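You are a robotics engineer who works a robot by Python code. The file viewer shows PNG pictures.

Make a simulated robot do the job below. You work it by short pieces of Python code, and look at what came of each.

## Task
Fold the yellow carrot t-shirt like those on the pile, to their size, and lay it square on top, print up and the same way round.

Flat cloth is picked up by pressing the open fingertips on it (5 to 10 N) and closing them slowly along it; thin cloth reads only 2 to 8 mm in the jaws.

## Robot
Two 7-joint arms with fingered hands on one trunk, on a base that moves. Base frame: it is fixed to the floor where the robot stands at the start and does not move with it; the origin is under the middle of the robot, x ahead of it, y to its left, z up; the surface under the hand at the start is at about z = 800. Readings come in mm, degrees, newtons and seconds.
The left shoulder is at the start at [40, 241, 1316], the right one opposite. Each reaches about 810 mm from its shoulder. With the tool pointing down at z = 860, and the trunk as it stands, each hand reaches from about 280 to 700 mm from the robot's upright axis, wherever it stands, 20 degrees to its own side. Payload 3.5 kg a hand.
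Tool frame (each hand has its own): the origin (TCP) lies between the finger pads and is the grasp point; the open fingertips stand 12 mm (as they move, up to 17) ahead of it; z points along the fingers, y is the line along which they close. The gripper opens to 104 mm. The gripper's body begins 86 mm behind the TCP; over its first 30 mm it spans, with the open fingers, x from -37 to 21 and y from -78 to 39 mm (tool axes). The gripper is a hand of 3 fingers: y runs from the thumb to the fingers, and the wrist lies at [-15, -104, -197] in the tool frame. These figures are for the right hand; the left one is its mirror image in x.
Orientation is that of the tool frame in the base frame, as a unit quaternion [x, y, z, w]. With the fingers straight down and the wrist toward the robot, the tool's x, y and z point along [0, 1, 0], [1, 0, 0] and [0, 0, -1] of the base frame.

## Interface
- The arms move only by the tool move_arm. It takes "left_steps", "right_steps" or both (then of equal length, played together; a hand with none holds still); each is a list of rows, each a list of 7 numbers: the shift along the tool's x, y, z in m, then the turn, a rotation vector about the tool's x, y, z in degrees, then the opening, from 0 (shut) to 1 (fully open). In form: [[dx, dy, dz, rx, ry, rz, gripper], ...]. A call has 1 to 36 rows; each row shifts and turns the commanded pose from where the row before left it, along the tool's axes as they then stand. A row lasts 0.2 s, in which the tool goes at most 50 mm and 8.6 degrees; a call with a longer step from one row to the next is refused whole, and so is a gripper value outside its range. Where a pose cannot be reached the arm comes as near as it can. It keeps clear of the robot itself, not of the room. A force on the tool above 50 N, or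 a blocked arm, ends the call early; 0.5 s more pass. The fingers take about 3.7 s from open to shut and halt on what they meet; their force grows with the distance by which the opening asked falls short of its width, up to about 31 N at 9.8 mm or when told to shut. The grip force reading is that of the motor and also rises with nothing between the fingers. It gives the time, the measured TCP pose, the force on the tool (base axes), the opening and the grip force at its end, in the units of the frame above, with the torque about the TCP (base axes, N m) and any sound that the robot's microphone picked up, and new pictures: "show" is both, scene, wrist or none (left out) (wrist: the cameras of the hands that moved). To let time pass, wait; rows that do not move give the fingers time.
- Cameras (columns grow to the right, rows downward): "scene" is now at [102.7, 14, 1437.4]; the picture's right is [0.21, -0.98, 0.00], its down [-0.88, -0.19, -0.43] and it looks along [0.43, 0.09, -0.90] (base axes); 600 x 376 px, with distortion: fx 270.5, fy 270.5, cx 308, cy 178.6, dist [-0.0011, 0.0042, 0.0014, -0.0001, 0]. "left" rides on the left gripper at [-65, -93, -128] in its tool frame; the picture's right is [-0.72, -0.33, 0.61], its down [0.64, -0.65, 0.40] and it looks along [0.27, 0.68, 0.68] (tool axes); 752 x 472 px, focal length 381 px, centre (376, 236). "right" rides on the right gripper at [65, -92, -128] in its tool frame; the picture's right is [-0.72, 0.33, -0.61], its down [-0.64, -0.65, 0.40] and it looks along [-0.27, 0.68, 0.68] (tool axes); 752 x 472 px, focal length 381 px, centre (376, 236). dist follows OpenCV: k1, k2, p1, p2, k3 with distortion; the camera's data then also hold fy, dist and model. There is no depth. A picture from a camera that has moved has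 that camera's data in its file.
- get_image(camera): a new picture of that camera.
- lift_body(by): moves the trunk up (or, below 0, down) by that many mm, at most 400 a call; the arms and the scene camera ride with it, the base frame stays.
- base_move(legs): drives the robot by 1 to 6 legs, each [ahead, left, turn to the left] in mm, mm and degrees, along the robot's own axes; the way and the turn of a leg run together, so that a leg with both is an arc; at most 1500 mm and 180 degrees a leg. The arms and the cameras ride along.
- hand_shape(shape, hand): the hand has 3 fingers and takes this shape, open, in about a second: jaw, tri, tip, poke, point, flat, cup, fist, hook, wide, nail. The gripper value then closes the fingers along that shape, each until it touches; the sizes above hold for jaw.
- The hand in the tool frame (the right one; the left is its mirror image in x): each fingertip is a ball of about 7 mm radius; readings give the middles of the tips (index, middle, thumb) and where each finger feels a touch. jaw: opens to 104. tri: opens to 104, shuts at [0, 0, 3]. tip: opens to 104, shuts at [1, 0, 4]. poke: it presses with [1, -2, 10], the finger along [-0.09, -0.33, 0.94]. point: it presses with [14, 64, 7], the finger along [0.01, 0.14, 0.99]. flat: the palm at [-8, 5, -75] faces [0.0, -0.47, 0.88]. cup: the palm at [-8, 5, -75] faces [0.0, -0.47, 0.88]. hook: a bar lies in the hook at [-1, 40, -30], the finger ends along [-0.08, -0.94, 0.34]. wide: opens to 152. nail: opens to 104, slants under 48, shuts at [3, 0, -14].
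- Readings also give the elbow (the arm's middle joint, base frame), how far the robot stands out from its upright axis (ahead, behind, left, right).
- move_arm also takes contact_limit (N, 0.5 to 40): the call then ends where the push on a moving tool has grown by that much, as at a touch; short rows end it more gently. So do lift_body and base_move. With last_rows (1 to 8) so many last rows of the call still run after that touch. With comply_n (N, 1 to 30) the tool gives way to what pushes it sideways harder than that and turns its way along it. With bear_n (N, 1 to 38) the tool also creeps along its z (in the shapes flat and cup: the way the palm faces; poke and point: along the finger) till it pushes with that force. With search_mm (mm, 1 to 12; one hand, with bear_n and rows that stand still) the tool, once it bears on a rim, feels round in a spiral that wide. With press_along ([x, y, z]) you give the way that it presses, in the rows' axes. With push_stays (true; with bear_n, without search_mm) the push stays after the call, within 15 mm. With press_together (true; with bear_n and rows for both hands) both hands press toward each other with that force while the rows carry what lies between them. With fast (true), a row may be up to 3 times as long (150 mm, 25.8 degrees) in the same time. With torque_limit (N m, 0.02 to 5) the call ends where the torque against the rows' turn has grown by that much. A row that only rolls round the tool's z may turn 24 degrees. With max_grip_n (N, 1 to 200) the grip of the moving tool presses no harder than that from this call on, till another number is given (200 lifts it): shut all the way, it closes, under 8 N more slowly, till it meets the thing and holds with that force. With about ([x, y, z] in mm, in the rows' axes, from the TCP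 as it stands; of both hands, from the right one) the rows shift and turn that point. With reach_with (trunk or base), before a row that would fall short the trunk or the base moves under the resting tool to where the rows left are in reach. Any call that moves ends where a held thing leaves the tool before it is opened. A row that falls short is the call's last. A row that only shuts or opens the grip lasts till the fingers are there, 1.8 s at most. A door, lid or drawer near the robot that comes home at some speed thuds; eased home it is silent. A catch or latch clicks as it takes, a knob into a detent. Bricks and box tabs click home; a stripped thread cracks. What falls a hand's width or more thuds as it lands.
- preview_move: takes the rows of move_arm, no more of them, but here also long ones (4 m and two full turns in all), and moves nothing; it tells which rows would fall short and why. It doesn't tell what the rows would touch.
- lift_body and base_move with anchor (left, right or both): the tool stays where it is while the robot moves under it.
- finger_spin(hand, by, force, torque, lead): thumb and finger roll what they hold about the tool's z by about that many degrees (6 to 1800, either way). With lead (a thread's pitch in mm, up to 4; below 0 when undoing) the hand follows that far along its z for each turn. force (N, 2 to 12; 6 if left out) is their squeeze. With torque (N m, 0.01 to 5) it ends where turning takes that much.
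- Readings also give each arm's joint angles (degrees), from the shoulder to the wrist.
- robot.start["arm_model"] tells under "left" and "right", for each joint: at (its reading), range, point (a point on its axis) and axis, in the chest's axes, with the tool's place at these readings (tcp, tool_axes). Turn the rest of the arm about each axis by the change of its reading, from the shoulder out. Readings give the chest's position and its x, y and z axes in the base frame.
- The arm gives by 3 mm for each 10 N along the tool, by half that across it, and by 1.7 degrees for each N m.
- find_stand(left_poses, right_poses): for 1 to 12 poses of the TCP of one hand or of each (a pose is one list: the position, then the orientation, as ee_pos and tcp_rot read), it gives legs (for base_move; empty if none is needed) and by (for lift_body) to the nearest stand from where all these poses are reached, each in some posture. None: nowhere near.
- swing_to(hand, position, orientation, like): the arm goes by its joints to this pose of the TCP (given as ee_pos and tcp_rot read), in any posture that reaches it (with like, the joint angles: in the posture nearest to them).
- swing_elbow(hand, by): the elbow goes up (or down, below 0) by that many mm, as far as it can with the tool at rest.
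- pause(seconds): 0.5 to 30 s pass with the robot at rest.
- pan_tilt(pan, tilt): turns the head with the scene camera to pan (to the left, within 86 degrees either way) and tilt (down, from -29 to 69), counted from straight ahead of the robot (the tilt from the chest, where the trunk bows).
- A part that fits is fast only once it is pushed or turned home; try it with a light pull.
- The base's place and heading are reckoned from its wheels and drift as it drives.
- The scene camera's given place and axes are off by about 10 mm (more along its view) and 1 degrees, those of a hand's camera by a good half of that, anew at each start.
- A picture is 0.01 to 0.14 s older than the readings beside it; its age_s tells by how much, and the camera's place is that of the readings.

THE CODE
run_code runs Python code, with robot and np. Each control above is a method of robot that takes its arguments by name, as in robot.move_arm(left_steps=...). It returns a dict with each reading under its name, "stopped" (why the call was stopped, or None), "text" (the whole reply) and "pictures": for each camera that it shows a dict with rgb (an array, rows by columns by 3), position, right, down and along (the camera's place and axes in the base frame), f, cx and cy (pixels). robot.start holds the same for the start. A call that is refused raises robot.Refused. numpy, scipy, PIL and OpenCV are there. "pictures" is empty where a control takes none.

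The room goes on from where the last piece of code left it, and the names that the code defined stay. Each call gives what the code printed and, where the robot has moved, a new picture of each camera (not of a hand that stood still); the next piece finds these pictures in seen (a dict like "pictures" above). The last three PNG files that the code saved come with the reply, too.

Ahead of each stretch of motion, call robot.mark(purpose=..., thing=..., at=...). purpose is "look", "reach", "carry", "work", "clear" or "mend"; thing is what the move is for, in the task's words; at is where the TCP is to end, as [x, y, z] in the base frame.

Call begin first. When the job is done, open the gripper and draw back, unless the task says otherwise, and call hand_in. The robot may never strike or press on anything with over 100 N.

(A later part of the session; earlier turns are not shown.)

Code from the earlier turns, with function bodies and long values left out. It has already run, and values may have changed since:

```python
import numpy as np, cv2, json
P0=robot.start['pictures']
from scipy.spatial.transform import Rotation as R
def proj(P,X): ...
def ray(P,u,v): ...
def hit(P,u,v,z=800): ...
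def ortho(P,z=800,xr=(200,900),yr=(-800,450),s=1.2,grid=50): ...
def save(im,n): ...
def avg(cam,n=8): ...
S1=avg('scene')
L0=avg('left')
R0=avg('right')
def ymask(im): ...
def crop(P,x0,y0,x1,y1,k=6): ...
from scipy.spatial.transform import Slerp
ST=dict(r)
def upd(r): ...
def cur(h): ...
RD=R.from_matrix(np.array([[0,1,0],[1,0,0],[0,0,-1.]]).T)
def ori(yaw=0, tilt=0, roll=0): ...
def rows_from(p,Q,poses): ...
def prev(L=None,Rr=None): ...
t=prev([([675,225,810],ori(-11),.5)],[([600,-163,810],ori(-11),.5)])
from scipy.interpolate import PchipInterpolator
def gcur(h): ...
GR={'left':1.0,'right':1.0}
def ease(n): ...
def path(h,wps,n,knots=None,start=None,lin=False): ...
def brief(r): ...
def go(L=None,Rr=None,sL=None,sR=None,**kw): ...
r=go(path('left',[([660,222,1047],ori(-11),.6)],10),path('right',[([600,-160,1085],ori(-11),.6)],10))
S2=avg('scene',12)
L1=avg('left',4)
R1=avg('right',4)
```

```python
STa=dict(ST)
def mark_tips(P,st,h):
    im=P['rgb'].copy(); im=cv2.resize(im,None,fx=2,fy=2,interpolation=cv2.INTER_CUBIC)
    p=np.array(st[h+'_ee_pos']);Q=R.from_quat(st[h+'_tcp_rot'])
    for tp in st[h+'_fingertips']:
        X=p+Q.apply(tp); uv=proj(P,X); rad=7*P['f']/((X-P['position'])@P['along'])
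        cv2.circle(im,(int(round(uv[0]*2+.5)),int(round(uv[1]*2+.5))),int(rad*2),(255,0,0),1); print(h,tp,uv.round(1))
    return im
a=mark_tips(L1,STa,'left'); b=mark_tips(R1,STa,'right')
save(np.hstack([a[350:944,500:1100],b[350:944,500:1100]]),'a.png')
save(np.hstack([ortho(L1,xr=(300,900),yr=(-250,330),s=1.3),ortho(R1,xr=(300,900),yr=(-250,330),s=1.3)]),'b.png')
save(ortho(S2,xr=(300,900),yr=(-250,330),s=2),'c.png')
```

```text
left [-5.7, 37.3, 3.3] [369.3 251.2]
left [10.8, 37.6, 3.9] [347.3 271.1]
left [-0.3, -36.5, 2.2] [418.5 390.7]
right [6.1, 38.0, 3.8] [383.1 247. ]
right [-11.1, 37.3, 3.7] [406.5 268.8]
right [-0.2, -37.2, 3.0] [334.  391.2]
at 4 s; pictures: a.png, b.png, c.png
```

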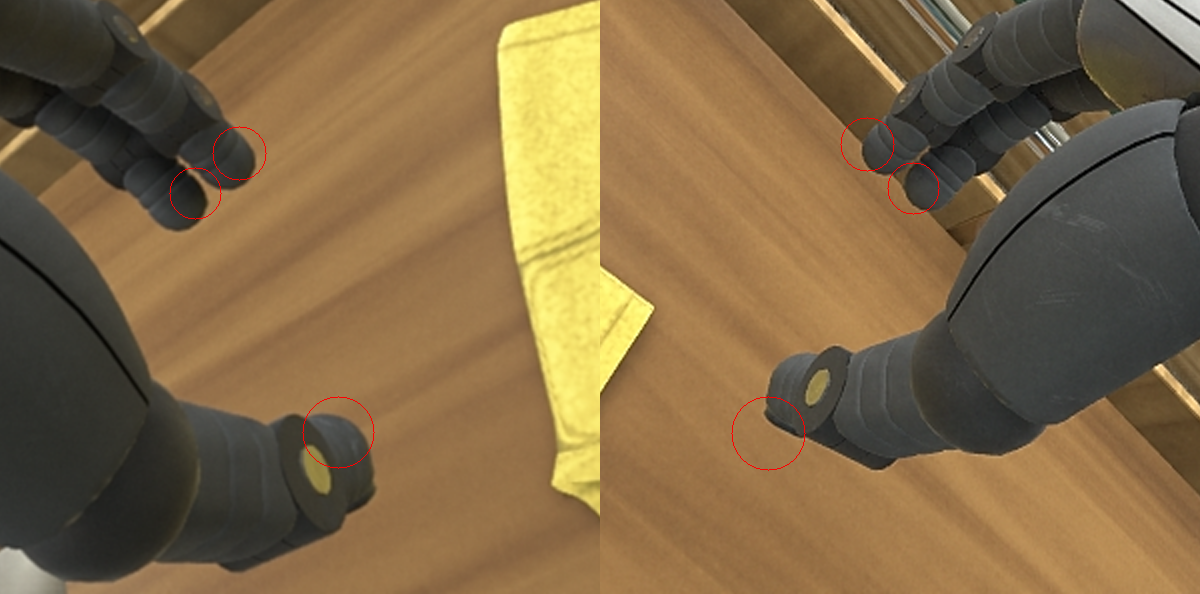

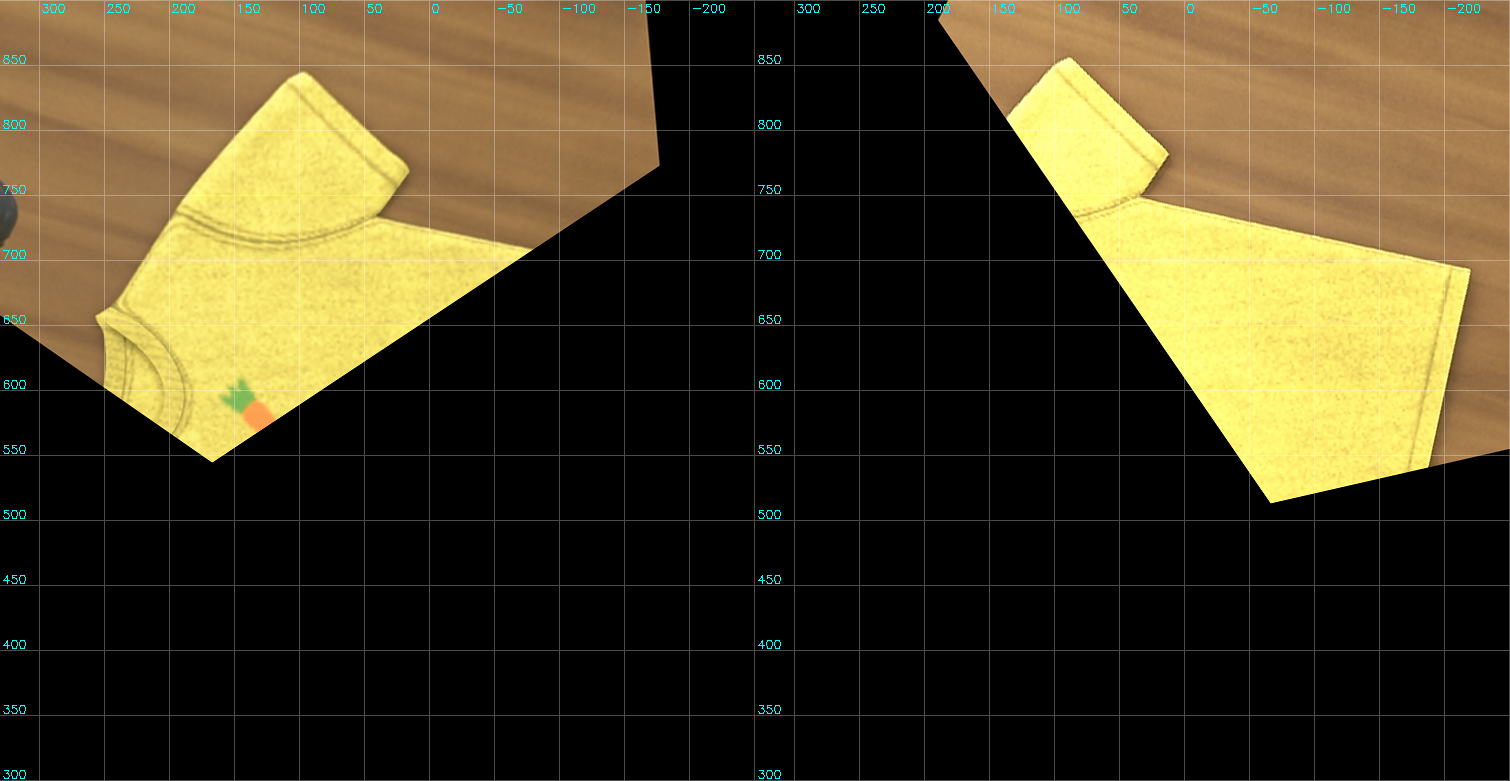

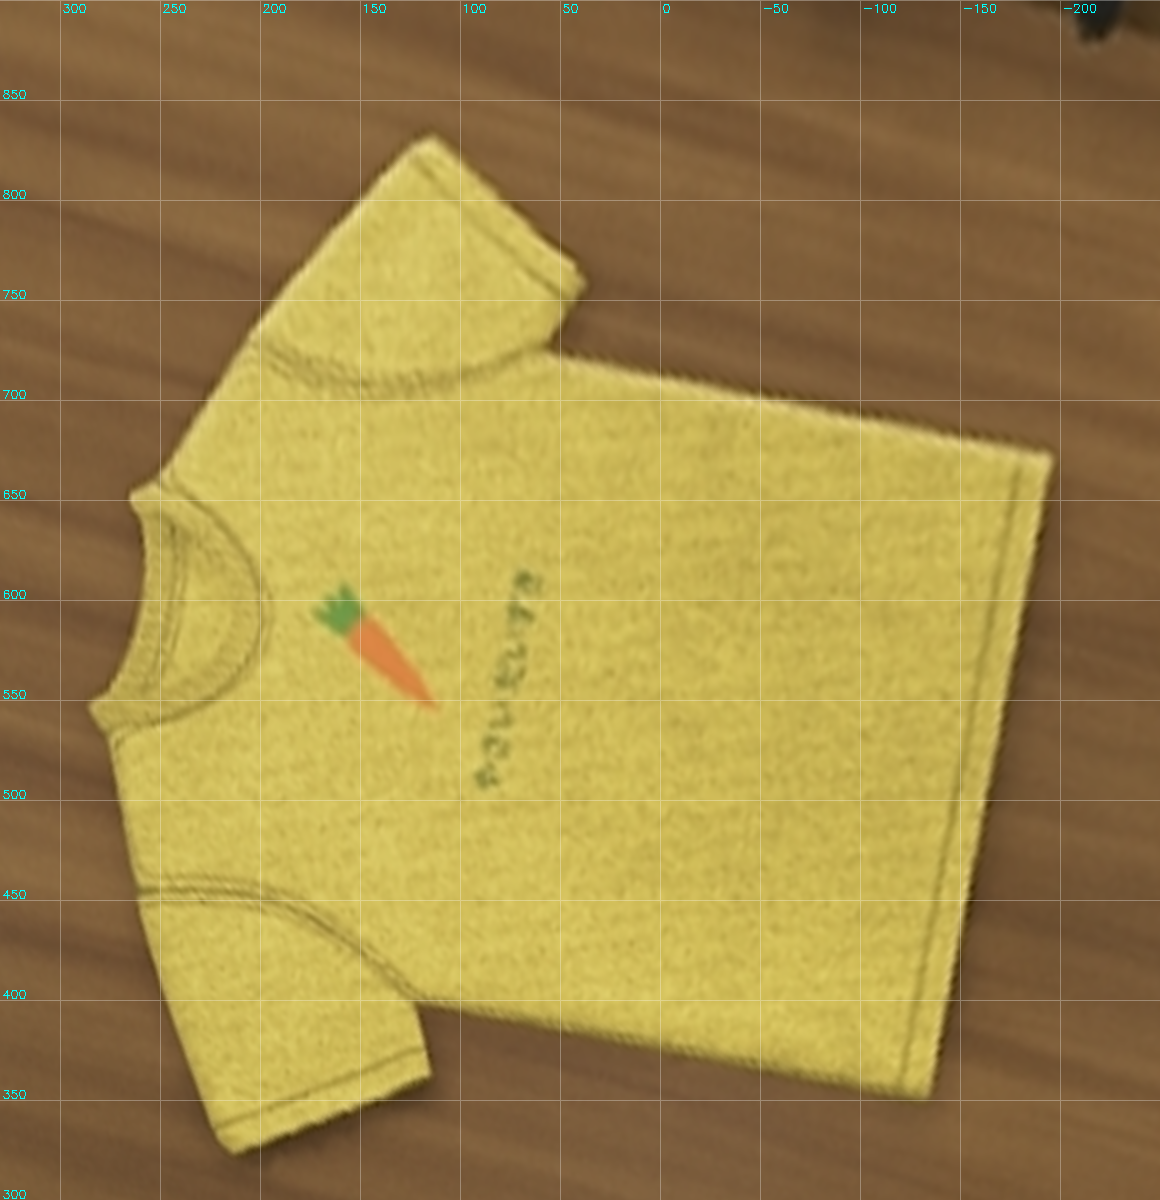

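```python
from scipy.optimize import least_squares
from scipy.spatial import cKDTree
from skimage import measure
```

```text
Traceback (most recent call last):
  File "code7", line 4, in <module>
    from skimage import measure
ModuleNotFoundError: No module named 'skimage'
at 4 s; pictures: none, as the robot has not moved
```

```python
def tipcrop(P,st,h,k=10,w=30):
    p=np.array(st[h+'_ee_pos']);Q=R.from_quat(st[h+'_tcp_rot'])
    c=proj(P,p).round().astype(int); x0=max(0,c[0]-w); y0=max(0,c[1]-w)
    im=cv2.resize(P['rgb'][y0:y0+2*w,x0:x0+2*w],None,fx=k,fy=k,interpolation=cv2.INTER_CUBIC)
    im=np.clip((im/255.)**0.6*255,0,255).astype(np.uint8)
    for tp in st[h+'_fingertips']:
        X=p+Q.apply(tp); uv=proj(P,X); rad=7*P['f']/((X-P['position'])@P['along'])
        q=(uv-[x0,y0]+.5)*k
        cv2.circle(im,(int(q[0]),int(q[1])),int(rad*k),(255,0,0),1); print(h,uv.round(1),q.round())
    return im
s0=robot.start
ims=[tipcrop(P0['scene'],s0,'left',6,50),tipcrop(P0['scene'],s0,'right',6,50),tipcrop(S1,s0,'left',6,50),tipcrop(S1,s0,'right',6,50),tipcrop(S2,STa,'left',6,50),tipcrop(S2,STa,'right',6,50)]
save(np.vstack([np.hstack(ims[0::2]),np.hstack(ims[1::2])]),'a.png')
```

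```text
left [275.6  99.3] [379. 167.]
left [266.4  98.1] [324. 160.]
left [254.3 150.2] [251. 472.]
right [448.8  82.1] [272. 154.]
right [458.3  83.8] [329. 164.]
right [454.1 137.4] [304. 485.]
left [ 86.8 210.7] [284. 115.]
left [ 75.  217.1] [213. 154.]
left [101.4 275.9] [372. 506.]
right [231.7  90.5] [199. 204.]
right [239.7  87.2] [247. 184.]
right [266.6 128.5] [408. 432.]
left [ 19.4 126.5] [119. 216.]
left [  9.6 129.3] [ 61. 233.]
left [ 12.1 156.3] [ 76. 395.]
right [206.2  53.4] [262. 251.]
right [214.3  51.4] [311. 239.]
right [218.3  74.3] [335. 377.]
at 4 s; pictures: a.png
```

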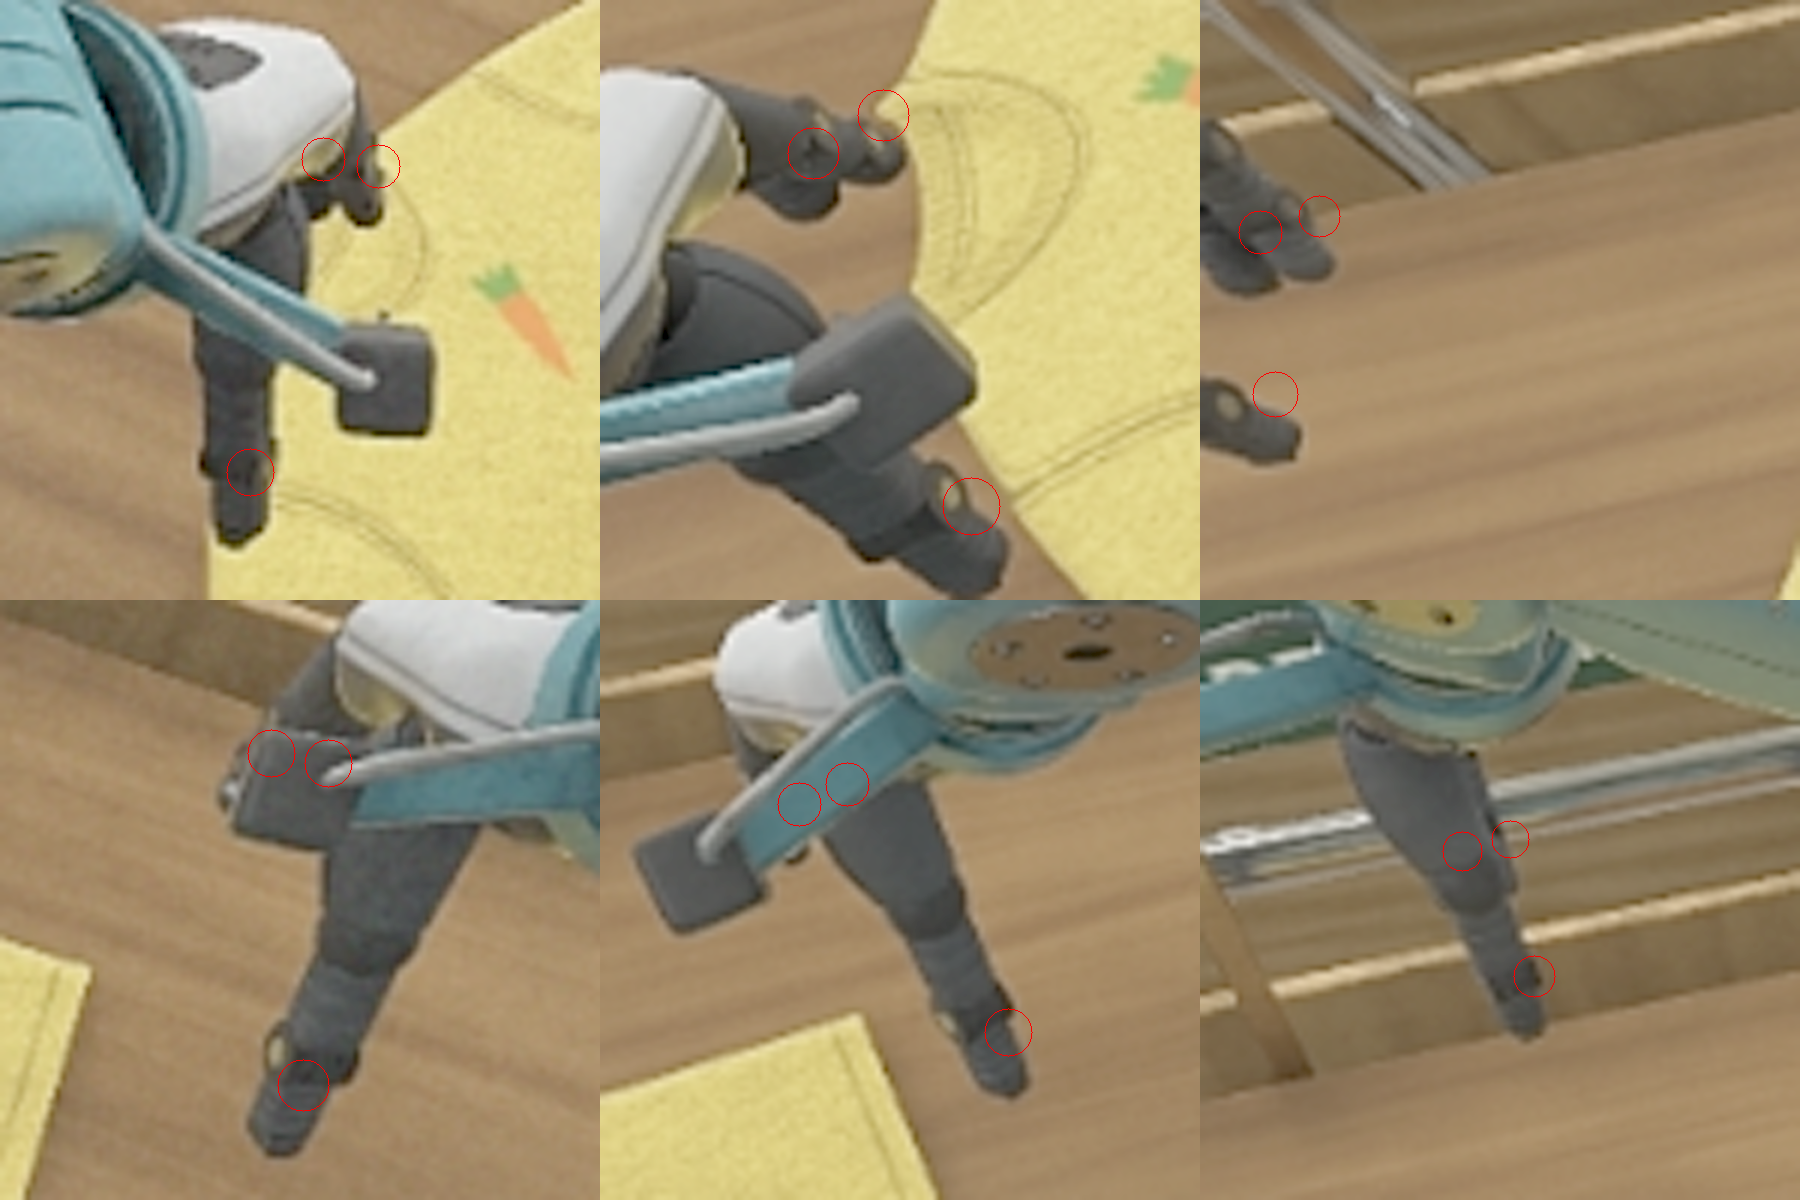

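```python
from scipy.optimize import least_squares
from scipy.spatial import cKDTree
CAL={'scene':np.zeros(6),'left':np.zeros(6),'right':np.zeros(6)}
def fix(P,cam,c=None):
    c=CAL[cam] if c is None else c
    M=np.stack([P['right'],P['down'],P['along']],1); U,_,Vt=np.linalg.svd(M); M=U@Vt
    M2=M@R.from_rotvec(c[3:],degrees=True).as_matrix()
    Q=dict(P); Q['position']=P['position']+M@c[:3]; Q['right'],Q['down'],Q['along']=M2.T; return Q
def hits(P,uv,z):
    x=(uv[:,0]-P['cx'])/P['f']; y=(uv[:,1]-P['cy'])/P.get('fy',P['f'])
    if 'dist' in P:
        q=cv2.undistortPoints(np.stack([x,y],-1)[:,None,:],np.eye(3),np.array(P['dist']))[:,0]; x,y=q[:,0],q[:,1]
    d=x[:,None]*P['right']+y[:,None]*P['down']+P['along']; t=(z-P['position'][2])/d[:,2]
    return P['position']+t[:,None]*d
def outline(P,k=4):
    im=cv2.resize(P['rgb'],None,fx=k,fy=k,interpolation=cv2.INTER_CUBIC).astype(float)
    m=((im[...,1]>0.83*im[...,0])&(im[...,1]-im[...,2]>50)&(im[...,1]>110)).astype(np.uint8)
    m=cv2.morphologyEx(m,cv2.MORPH_OPEN,np.ones((5,5)))
    cs,_=cv2.findContours(m,cv2.RETR_EXTERNAL,cv2.CHAIN_APPROX_NONE); c=max(cs,key=cv2.contourArea)[:,0]
    H,W=m.shape; ok=(c[:,0]>8)&(c[:,0]<W-9)&(c[:,1]>8)&(c[:,1]<H-9)
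    return (c[ok]+.5)/k-.5
views=[('scene',S2),('scene',P0['scene']),('left',L0),('left',L1),('right',R0),('right',R1)]
OL=[outline(P) for _,P in views]
o=OL[1]; OL[1]=o[o[:,0]>295]
def tipX(st,h,i): return np.array(st[h+'_ee_pos'])+R.from_quat(st[h+'_tcp_rot']).apply(st[h+'_fingertips'][i])
tips=[]
for P,st,h,i,d in [(P0['scene'],s0,'left',0,(-2.5,6.5)),(P0['scene'],s0,'left',2,(-2.2,7.7)),(P0['scene'],s0,'right',2,(-4,7.2)),(S1,s0,'left',0,(-.7,7.2)),(S1,s0,'left',1,(-.2,6.8)),(S1,s0,'left',2,(.5,9)),(S1,s0,'right',2,(-.8,6.3)),(S2,STa,'left',0,(-1.2,7.3)),(S2,STa,'left',1,(-1,6.8)),(S2,STa,'left',2,(0,7.5)),(S2,STa,'right',2,(-2,6.8))]:
    X=tipX(st,h,i); tips.append(('scene',P,X,proj(P,X)+d,0.8))
for P,h,i,uv,sg in [(L1,'left',0,(364.3,255.8),2.5),(L1,'left',1,(339.8,277.3),2.5),(L1,'left',2,(419.8,407),6),(R1,'right',0,(393.8,249.8),2.5),(R1,'right',1,(414.8,267.8),2.5),(R1,'right',2,(349.8,372.3),6)]:
    tips.append((h,P,tipX(STa,h,i),np.array(uv),sg))
idx={'scene':0,'left':6,'right':12}
def solve(zprior=(803,10),x0=None):
    x=np.zeros(19) if x0 is None else x0.copy()
    if x0 is None: x[18]=803
    for it in range(12):
        W=lambda x,j,uv:hits(fix(views[j][1],views[j][0],x[idx[views[j][0]]:][:6]),uv,x[18])[:,:2]
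        ref=W(x,0,OL[0]); tr=cKDTree(ref); tg=np.roll(ref,-12,0)-np.roll(ref,12,0); nrm=np.stack([-tg[:,1],tg[:,0]],1); nrm/=np.linalg.norm(nrm,axis=1)[:,None]
        sub=[OL[j][::max(1,len(OL[j])//60)] for j in range(len(views))]
        cor=[tr.query(W(x,j,sub[j]))[1] for j in range(len(views))]
        def res(x):
            out=[]
            for j in range(1,len(views)):
                out.append(((W(x,j,sub[j])-W(x,0,OL[0][cor[j]]))*nrm[cor[j]]).sum(1)/3.0)
            for c,P,X,uv,sg in tips: out.append((proj(fix(P,c,x[idx[c]:][:6]),X)-uv)/sg)
            out+= [x[0:3]/8,x[3:6]/.8,x[6:9]/4.5,x[9:12]/.5,x[12:15]/4.5,x[15:18]/.5,[(x[18]-zprior[0])/zprior[1]]]
            return np.concatenate(out)
        s=least_squares(res,x,loss='soft_l1'); x=s.x
    return x,s
xc,s=solve(); print(xc.round(2), np.sqrt(np.mean(s.fun**2)), np.sqrt(np.diag(np.linalg.inv(s.jac.T@s.jac))).round(2))
for c in CAL: CAL[c]=xc[idx[c]:][:6].copy()
ZC=xc[18]
im=ortho(fix(S2,'scene'),z=ZC,xr=(300,900),yr=(-270,330),s=2)
for j,col in zip(range(1,6),[(255,255,255),(255,0,0),(255,0,255),(0,0,255),(0,255,255)]):
    for p in hits(fix(views[j][1],views[j][0]),OL[j][::8],ZC): cv2.circle(im,(int((330-p[1])*2),int((900-p[0])*2)),1,col,-1)
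save(im,'a.png')
```

```text
[-1.9700e+00 -5.6200e+00 -6.8300e+00  6.0000e-01  6.2000e-01  2.7000e-01
  2.6100e+00 -1.5000e-01  1.4120e+01  5.0000e-02 -1.0000e-01  1.7000e-01
 -5.1100e+00 -6.2000e-01 -1.8850e+01  5.0000e-02 -1.6000e-01 -5.3000e-01
  8.0847e+02] 5.919927602429454 [1.22 1.6  0.74 0.14 0.09 0.07 1.1  1.46 2.08 0.19 0.16 0.17 1.47 1.41
 2.25 0.18 0.24 0.15 2.01]
at 4 s; pictures: a.png
```

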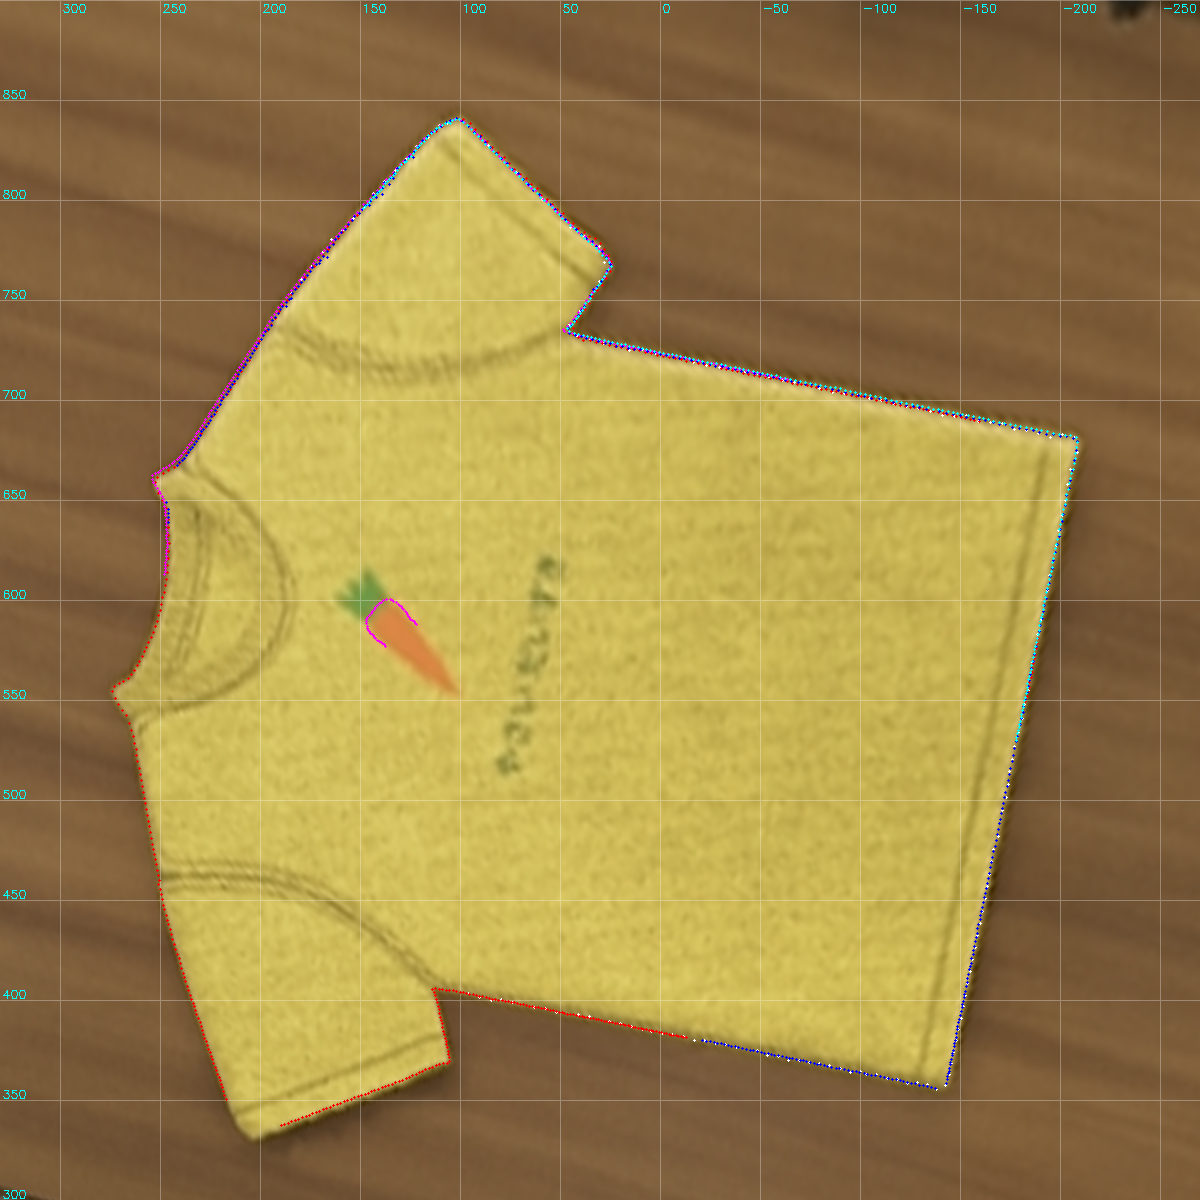

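```python
O=np.array([518.5,-175.5]); EU=np.array([.1985,.980]); EV=np.array([.980,-.1985])
def sh(u,v,z): return np.array([*(O+u*EU+v*EV),z])
print(sh(25,88,820),sh(405,88,820))
robot.mark(purpose="reach",thing="yellow carrot t-shirt",at=[600,-160,955])
r=upd(robot.lift_body(by=-130)); brief(r); print(r['chest axes'])
print(prev([(sh(405,88,810),ori(-11.5),.6)],[(sh(25,88,810),ori(-11.5),.6)])['text'])
```

```text
[ 609.7025 -168.468   820.    ] [685.1325 203.932  820.    ]
stopped: None t 6.3
left [659.8, 222.1, 918.6] F [-0.4, -0.3, 0.1] w 60.4 g 0.0 elb [309.0, 335.0, 1021.0] q [58.6, 20.7, -27.2, 75.5, 31.1, -77.9, 9.4]
right [599.2, -160.0, 956.9] F [-0.2, -0.4, -0.5] w 60.4 g 0.1 elb [313.0, -318.0, 1018.0] q [59.3, 18.2, -37.9, 95.4, 18.1, -99.8, 45.9]
{'trunk travel left (down, up)': [-281.0, 473.0], 'robot x, y, heading': [-0.2, 1.0, -0.0], 'stands out': [730.0, 240.0, 410.0, 390.0], 'chest position': [50.9, -0.1, 1186.7], 'head pan, tilt': [-35.1, 60.1]}
[[0.9898, 0.0, -0.1428], [0.0, 1.0, 0.0001], [0.1428, -0.0001, 0.9898]]
every row is in reach
left fingertips at the last pose, as now bent (base frame): [[722.0, 190.0, 804.0], [724.0, 207.0, 804.0], [647.0, 212.0, 805.0]]
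right fingertips at the last pose, as now bent (base frame): [[649.0, -170.0, 804.0], [646.0, -187.0, 804.0], [573.0, -161.0, 805.0]]
at 6 s; pictures: scene, right, left
```

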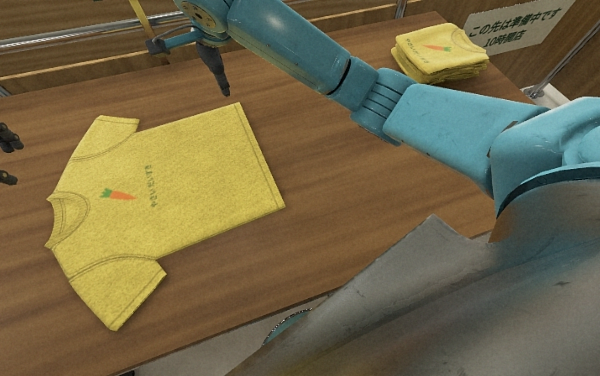

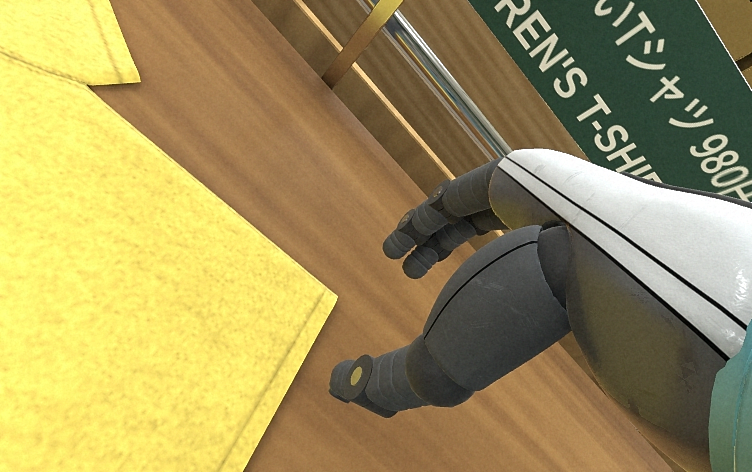

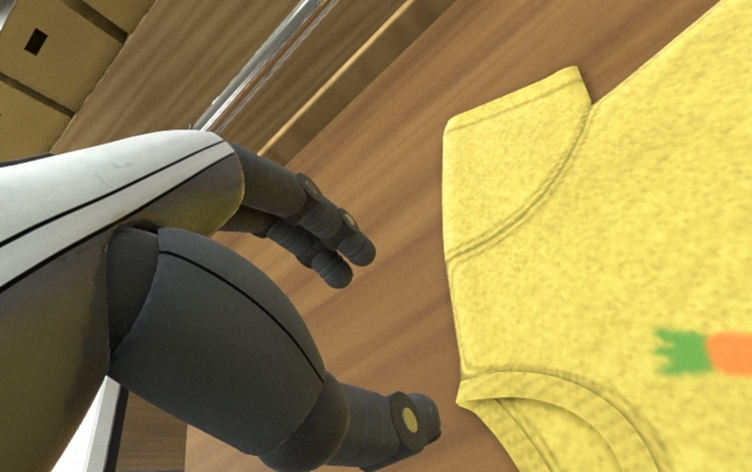

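```python
STb=dict(ST)
S3=avg('scene',24); L2=avg('left',6); R2=avg('right',6)
print({a:b for a,b in S3.items() if a!='rgb'})
save(crop(S3,380,10,510,100,11),'a.png')
save(np.hstack([ortho(fix(S3,'scene'),z=z,xr=(300,650),yr=(-900,-550),s=2.2) for z in (845,860)]),'b.png')
save(np.hstack([crop(L2,430,272,752,472,3),crop(S3,220,276,370,376,6)]),'c.png')
```

```text
{'position': array([ 136.4,  -42.7, 1310.6]), 'right': array([-5.744e-01, -8.186e-01, -4.000e-04]), 'down': array([-0.7092,  0.4979, -0.4991]), 'along': array([ 0.4088, -0.2864, -0.8665]), 'f': 270.5, 'cx': 308.0, 'cy': 178.6, 'fy': 270.5, 'dist': array([-0.0011,  0.0042,  0.0014, -0.0001,  0.    ]), 'model': 'radial', 'age_s': 0.071}
at 6 s; pictures: a.png, b.png, c.png
```

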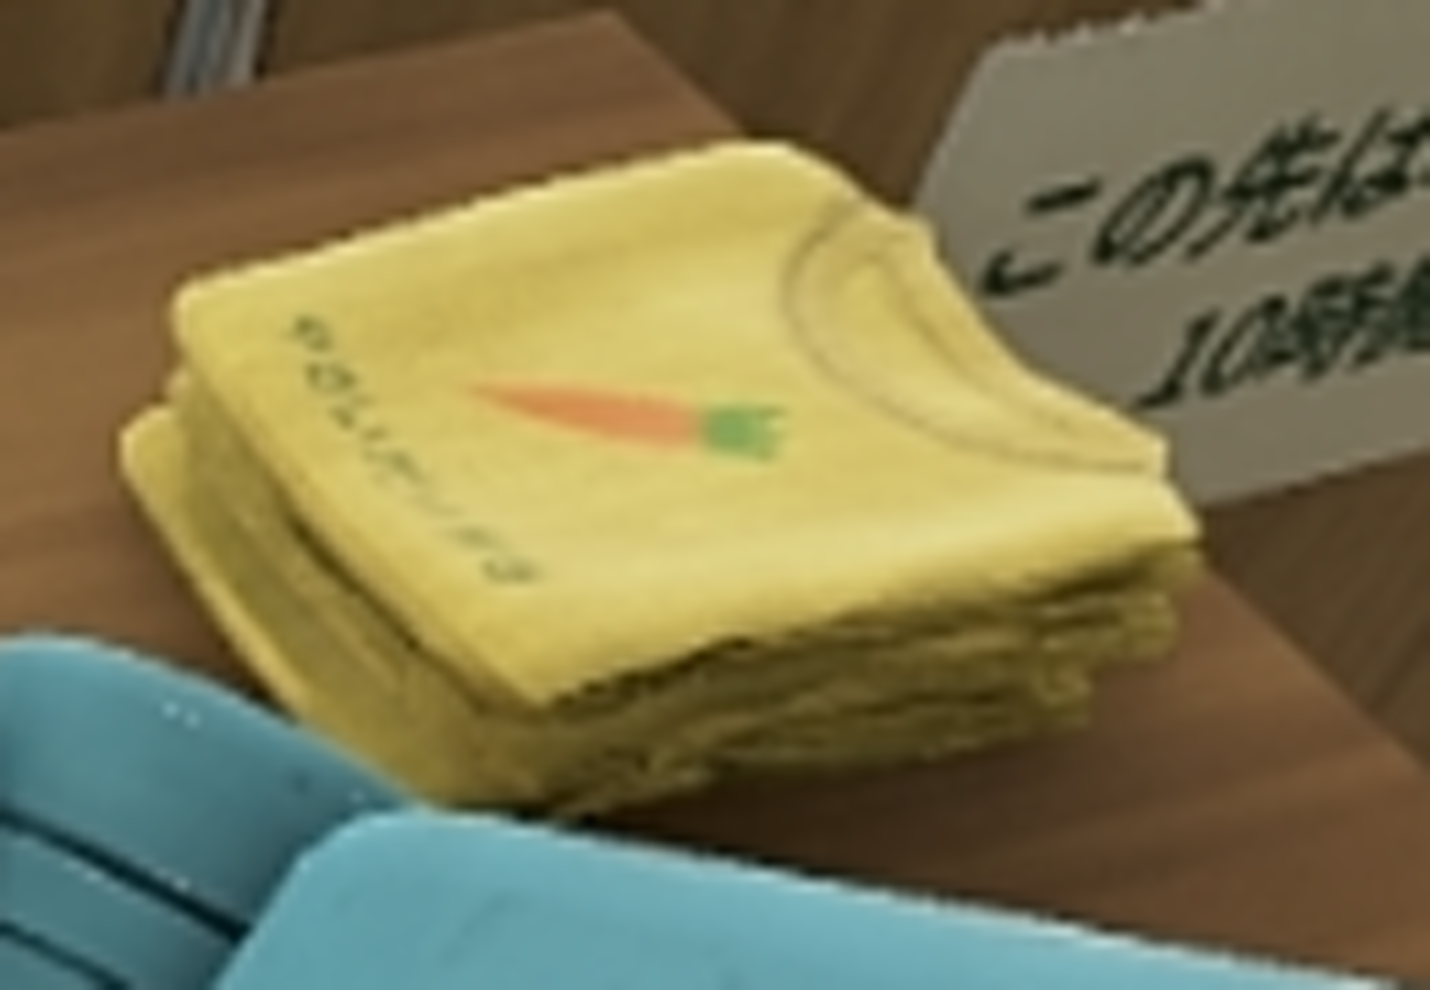

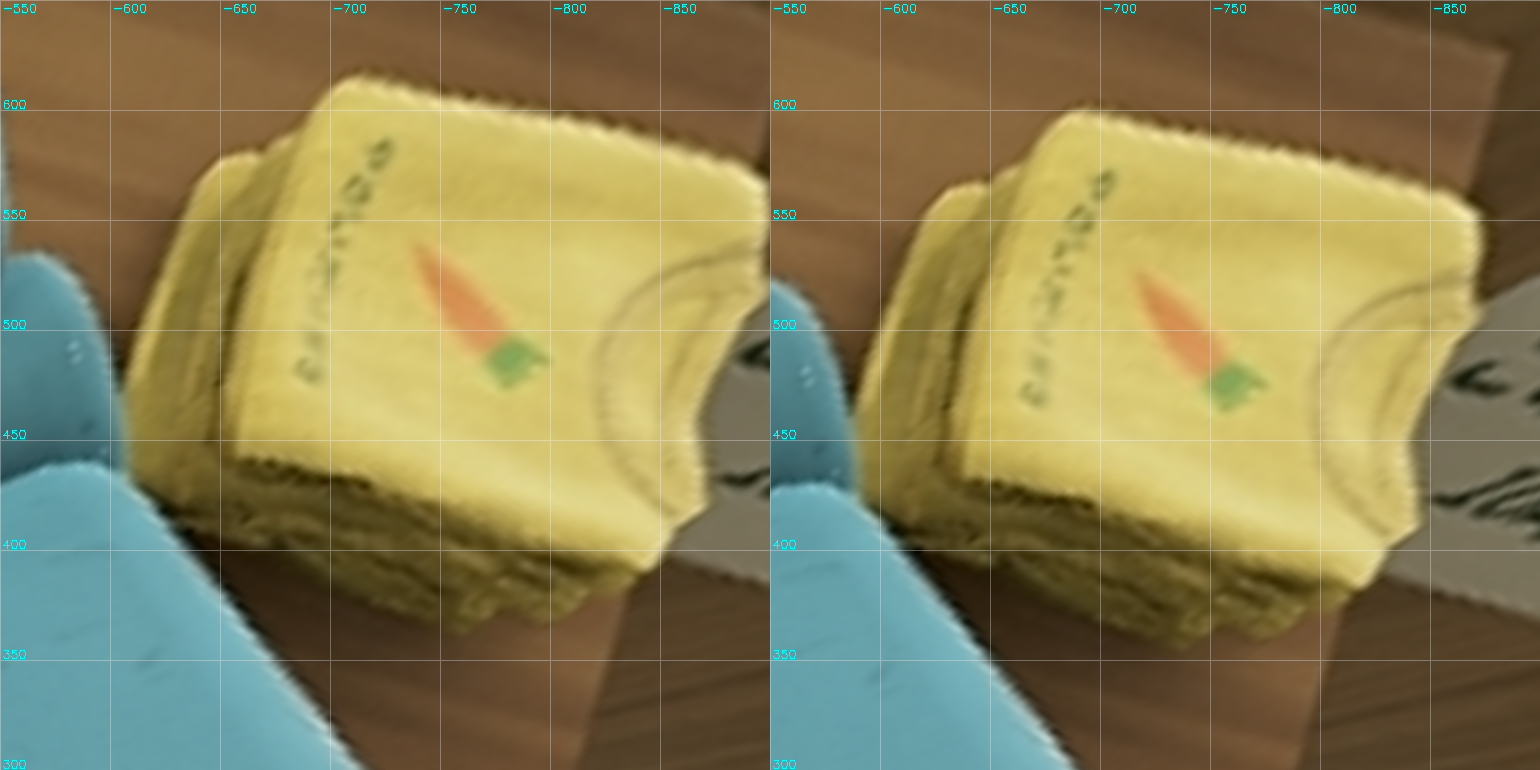

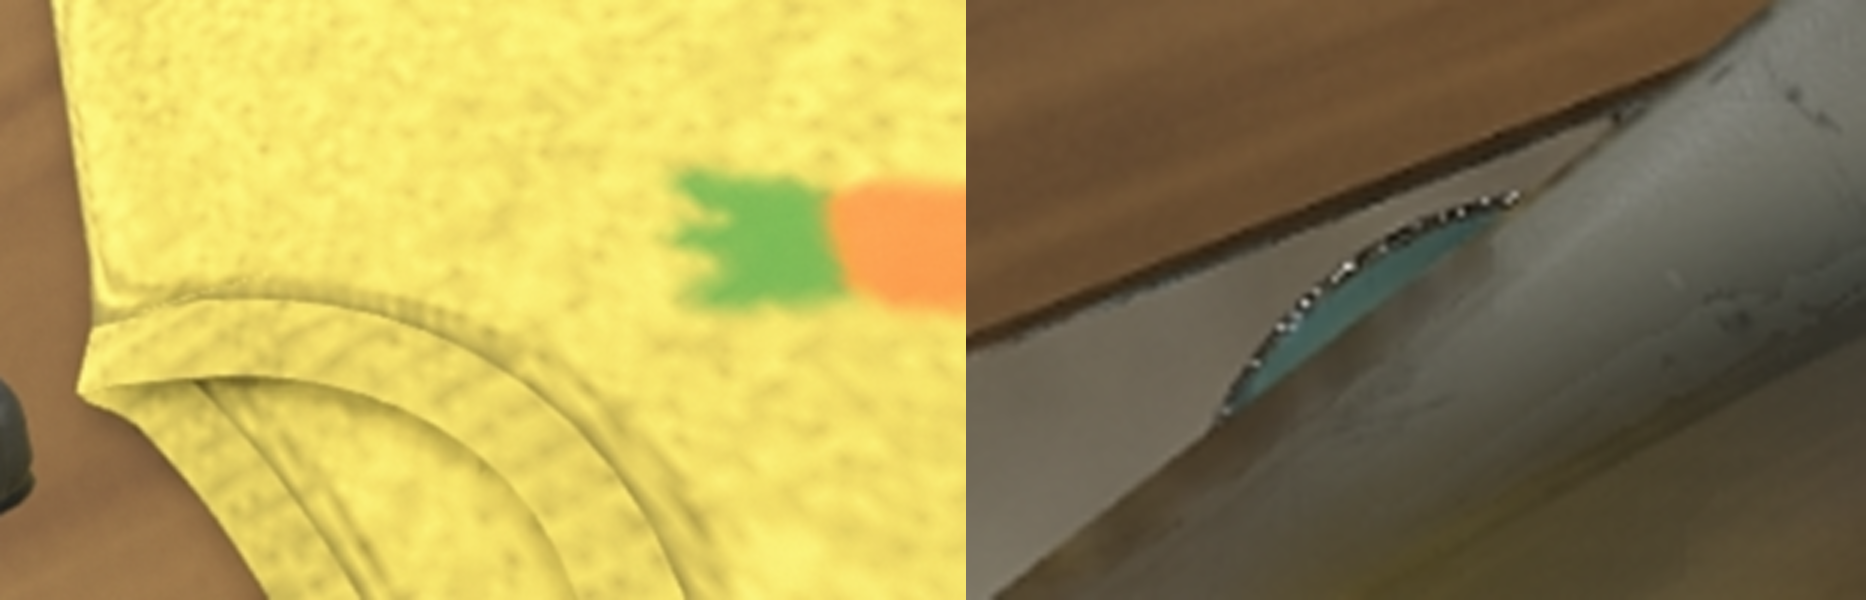

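```python
YW=-11.45
pl=sh(394,89,830); pr=sh(24,89,830)
robot.mark(purpose="reach",thing="yellow carrot t-shirt",at=[float(v) for v in sh(24,89,815)])
r=go(path('left',[(pl,ori(YW),.58)],7),path('right',[(pr,ori(YW),.58)],7))
L3=avg('left',4); R3=avg('right',4); STc=dict(ST)
def osh(P,cam,z,**k): return ortho(fix(P,cam),z=z,**k)
for z in (802,806,810):
    print(z,[hits(fix(P,'right'),np.array([uv]),z)[0].round(1) for P,uv in ((R1,(277.,327.)),(R2,(338.,297.)))])
save(np.hstack([osh(L3,'left',806,xr=(600,860),yr=(20,280),s=2.5),osh(R3,'right',806,xr=(520,780),yr=(-260,0),s=2.5)]),'a.png')
```

```text
stopped: None t 8.3
left [683.8, 192.5, 828.3] F [-0.2, 0.4, 0.1] w 61.0 g 0.2 elb [313.0, 295.0, 1010.0] q [57.7, 13.1, -30.3, 57.1, 27.2, -61.6, 6.3]
right [611.3, -169.7, 827.9] F [0.2, 0.0, 0.0] w 60.8 g 0.0 elb [277.0, -317.0, 975.0] q [48.5, 18.2, -41.1, 84.4, 11.0, -79.9, 47.7]
{"left joints allow a turn about the tool's z of": [30.0, -70.0], "right joints allow a turn about the tool's z of": [80.0, -100.0], 'trunk travel left (down, up)': [-281.0, 473.0], 'robot x, y, heading': [-0.1, 1.0, -0.0], 'stands out': [760.0, 240.0, 360.0, 390.0], 'chest position': [51.6, -0.0, 1186.5], 'head pan, tilt': [-35.1, 60.1]}
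802 [array([ 684.7, -210.7,  802. ]), array([ 682.3, -211.5,  802. ])]
806 [array([ 683.1, -209.3,  806. ]), array([ 679.9, -209.5,  806. ])]
810 [array([ 681.4, -208. ,  810. ]), array([ 677.6, -207.6,  810. ])]
at 8 s; pictures: scene, right, left, a.png
```

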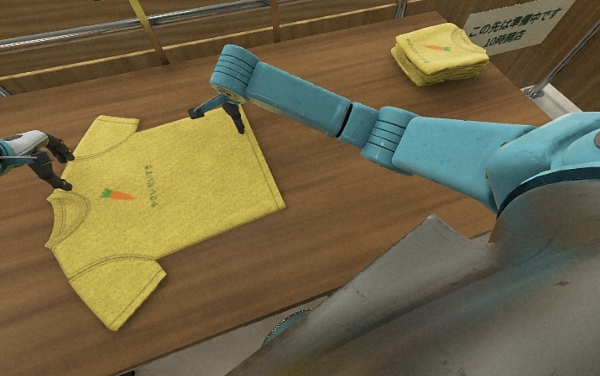

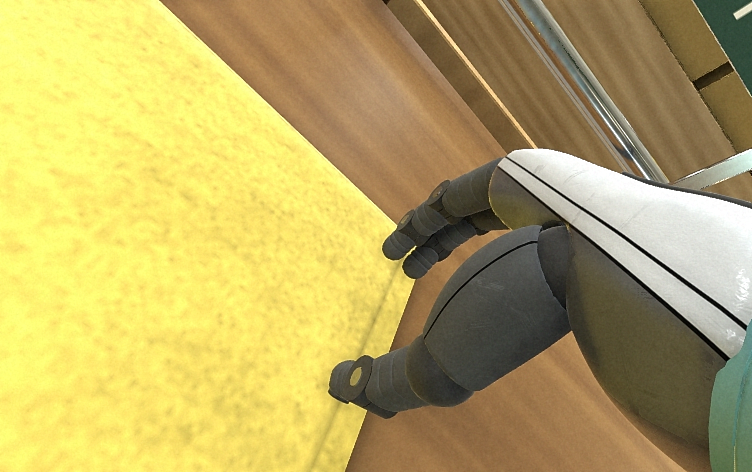

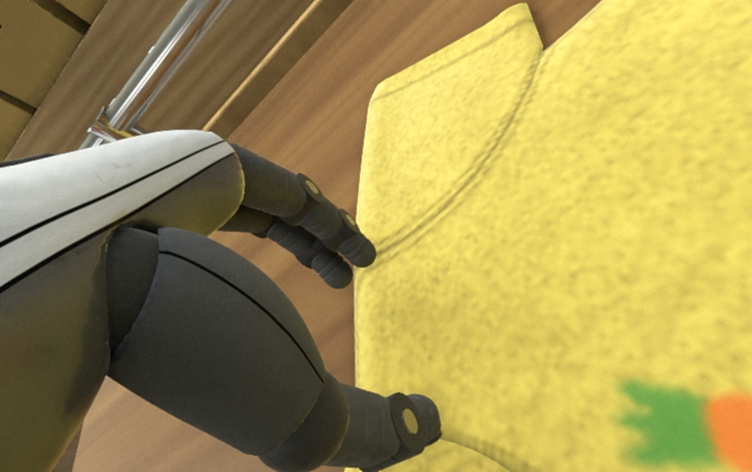

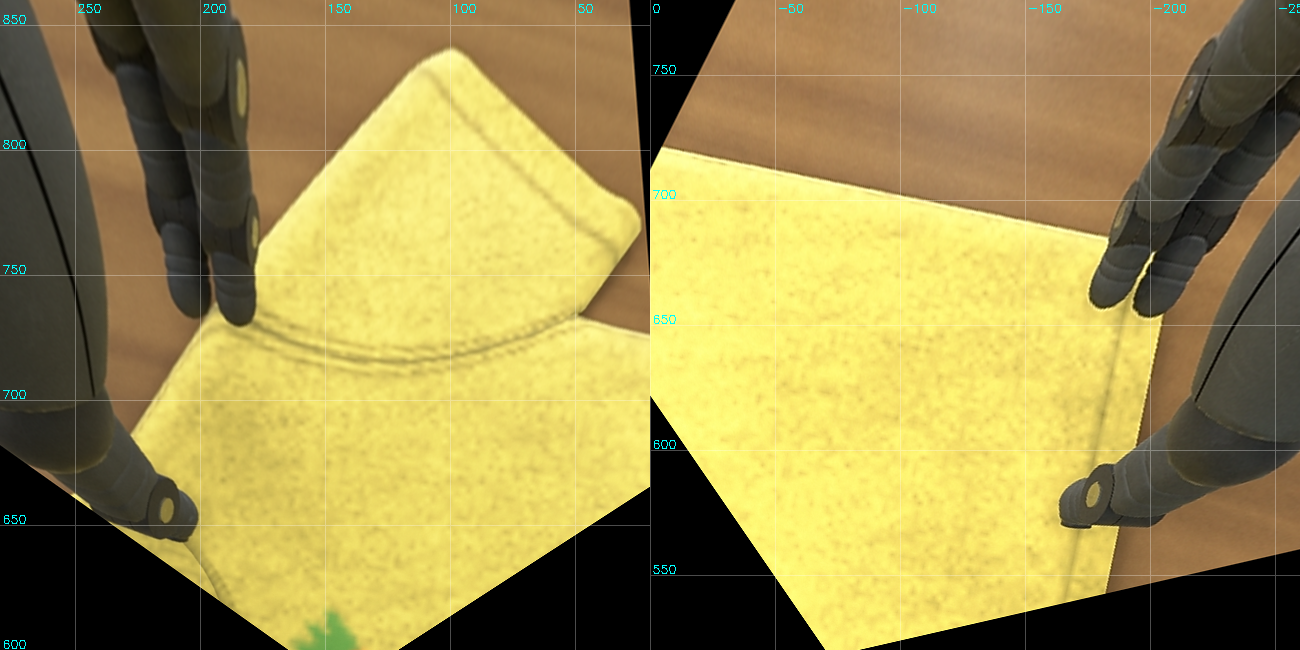

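```python
def pinch(hands,g0,still=7,bear=8,step=0.042,**kw):
    rows=[[0,0,0,0,0,0,g0]]*still
    n=int(np.ceil(g0/step)); rows+=[[0,0,0,0,0,0,float(g)] for g in np.linspace(g0,0,n+1)[1:]]+[[0,0,0,0,0,0,0.]]*2
    r=upd(robot.move_arm(**{h+'_steps':rows for h in hands},bear_n=bear,**kw))
    for h in hands: GR[h]=0.
    brief(r); return r
robot.mark(purpose="reach",thing="yellow carrot t-shirt",at=[float(v) for v in sh(24,89,814)])
r=pinch(['left','right'],.58); print(r['text'])
```

```text
stopped: None t 16.5
left [684.4, 190.3, 812.4] F [-1.0, -0.9, 9.2] w 6.7 g 31.0 elb [312.0, 290.0, 1007.0] q [57.1, 12.2, -30.3, 54.1, 27.1, -58.0, 5.3]
right [612.3, -170.2, 811.5] F [0.1, -1.9, 8.6] w 8.4 g 31.0 elb [273.0, -314.0, 970.0] q [47.3, 17.5, -41.2, 82.0, 9.5, -76.8, 48.3]
{'left_mean force': [0.36, -0.16, 6.7], 'right_mean force': [0.24, -0.18, 6.61], "left joints allow a turn about the tool's z of": [30.0, -60.0], "right joints allow a turn about the tool's z of": [70.0, -100.0], 'trunk travel left (down, up)': [-281.0, 473.0], 'robot x, y, heading': [-0.1, 0.9, -0.0], 'stands out': [740.0, 240.0, 360.0, 390.0], 'chest position': [50.0, -0.4, 1186.7], 'head pan, tilt': [-35.1, 60.1]}
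t: 16.5
left_ee_pos: [684.4, 190.3, 812.4]
left_tcp_rot: [0.774, 0.633, 0.001, 0.004]
left_force: [-1.0, -0.9, 9.2]
left_mean force: [0.36, -0.16, 6.7]
left_ft_torque: [-0.12, 0.0, -0.05]
left_gripper_width: 6.7
left_grasp_force: 31.0
left_shape: jaw
left_fingertips: [[-5.5, 8.6, 3.1], [10.7, 10.4, 2.5], [-0.2, -5.7, 2.2]]
left_joint angles: [57.1, 12.2, -30.3, 54.1, 27.1, -58.0, 5.3]
left_elbow: [312.0, 290.0, 1007.0]
right_ee_pos: [612.3, -170.2, 811.5]
right_tcp_rot: [0.776, 0.631, 0.004, 0.004]
right_force: [0.1, -1.9, 8.6]
right_mean force: [0.24, -0.18, 6.61]
right_ft_torque: [0.04, -0.11, -0.03]
right_gripper_width: 8.4
right_grasp_force: 31.0
right_shape: jaw
right_fingertips: [[9.0, 8.4, 1.5], [-10.5, 10.8, 2.7], [0.7, -4.8, 1.0]]
right_joint angles: [47.3, 17.5, -41.2, 82.0, 9.5, -76.8, 48.3]
right_elbow: [273.0, -314.0, 970.0]
left joints allow a turn about the tool's z of: [30.0, -60.0]
right joints allow a turn about the tool's z of: [70.0, -100.0]
trunk travel left (down, up): [-281.0, 473.0]
robot x, y, heading: [-0.1, 0.9, -0.0]
stands out: [740.0, 240.0, 360.0, 390.0]
chest position: [50.0, -0.4, 1186.7]
chest axes: [[0.9899, -0.0001, -0.142], [0.0002, 1.0, 0.0003], [0.142, -0.0003, 0.9899]]
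head pan, tilt: [-35.1, 60.1]
at 17 s; pictures: scene, right, left
```

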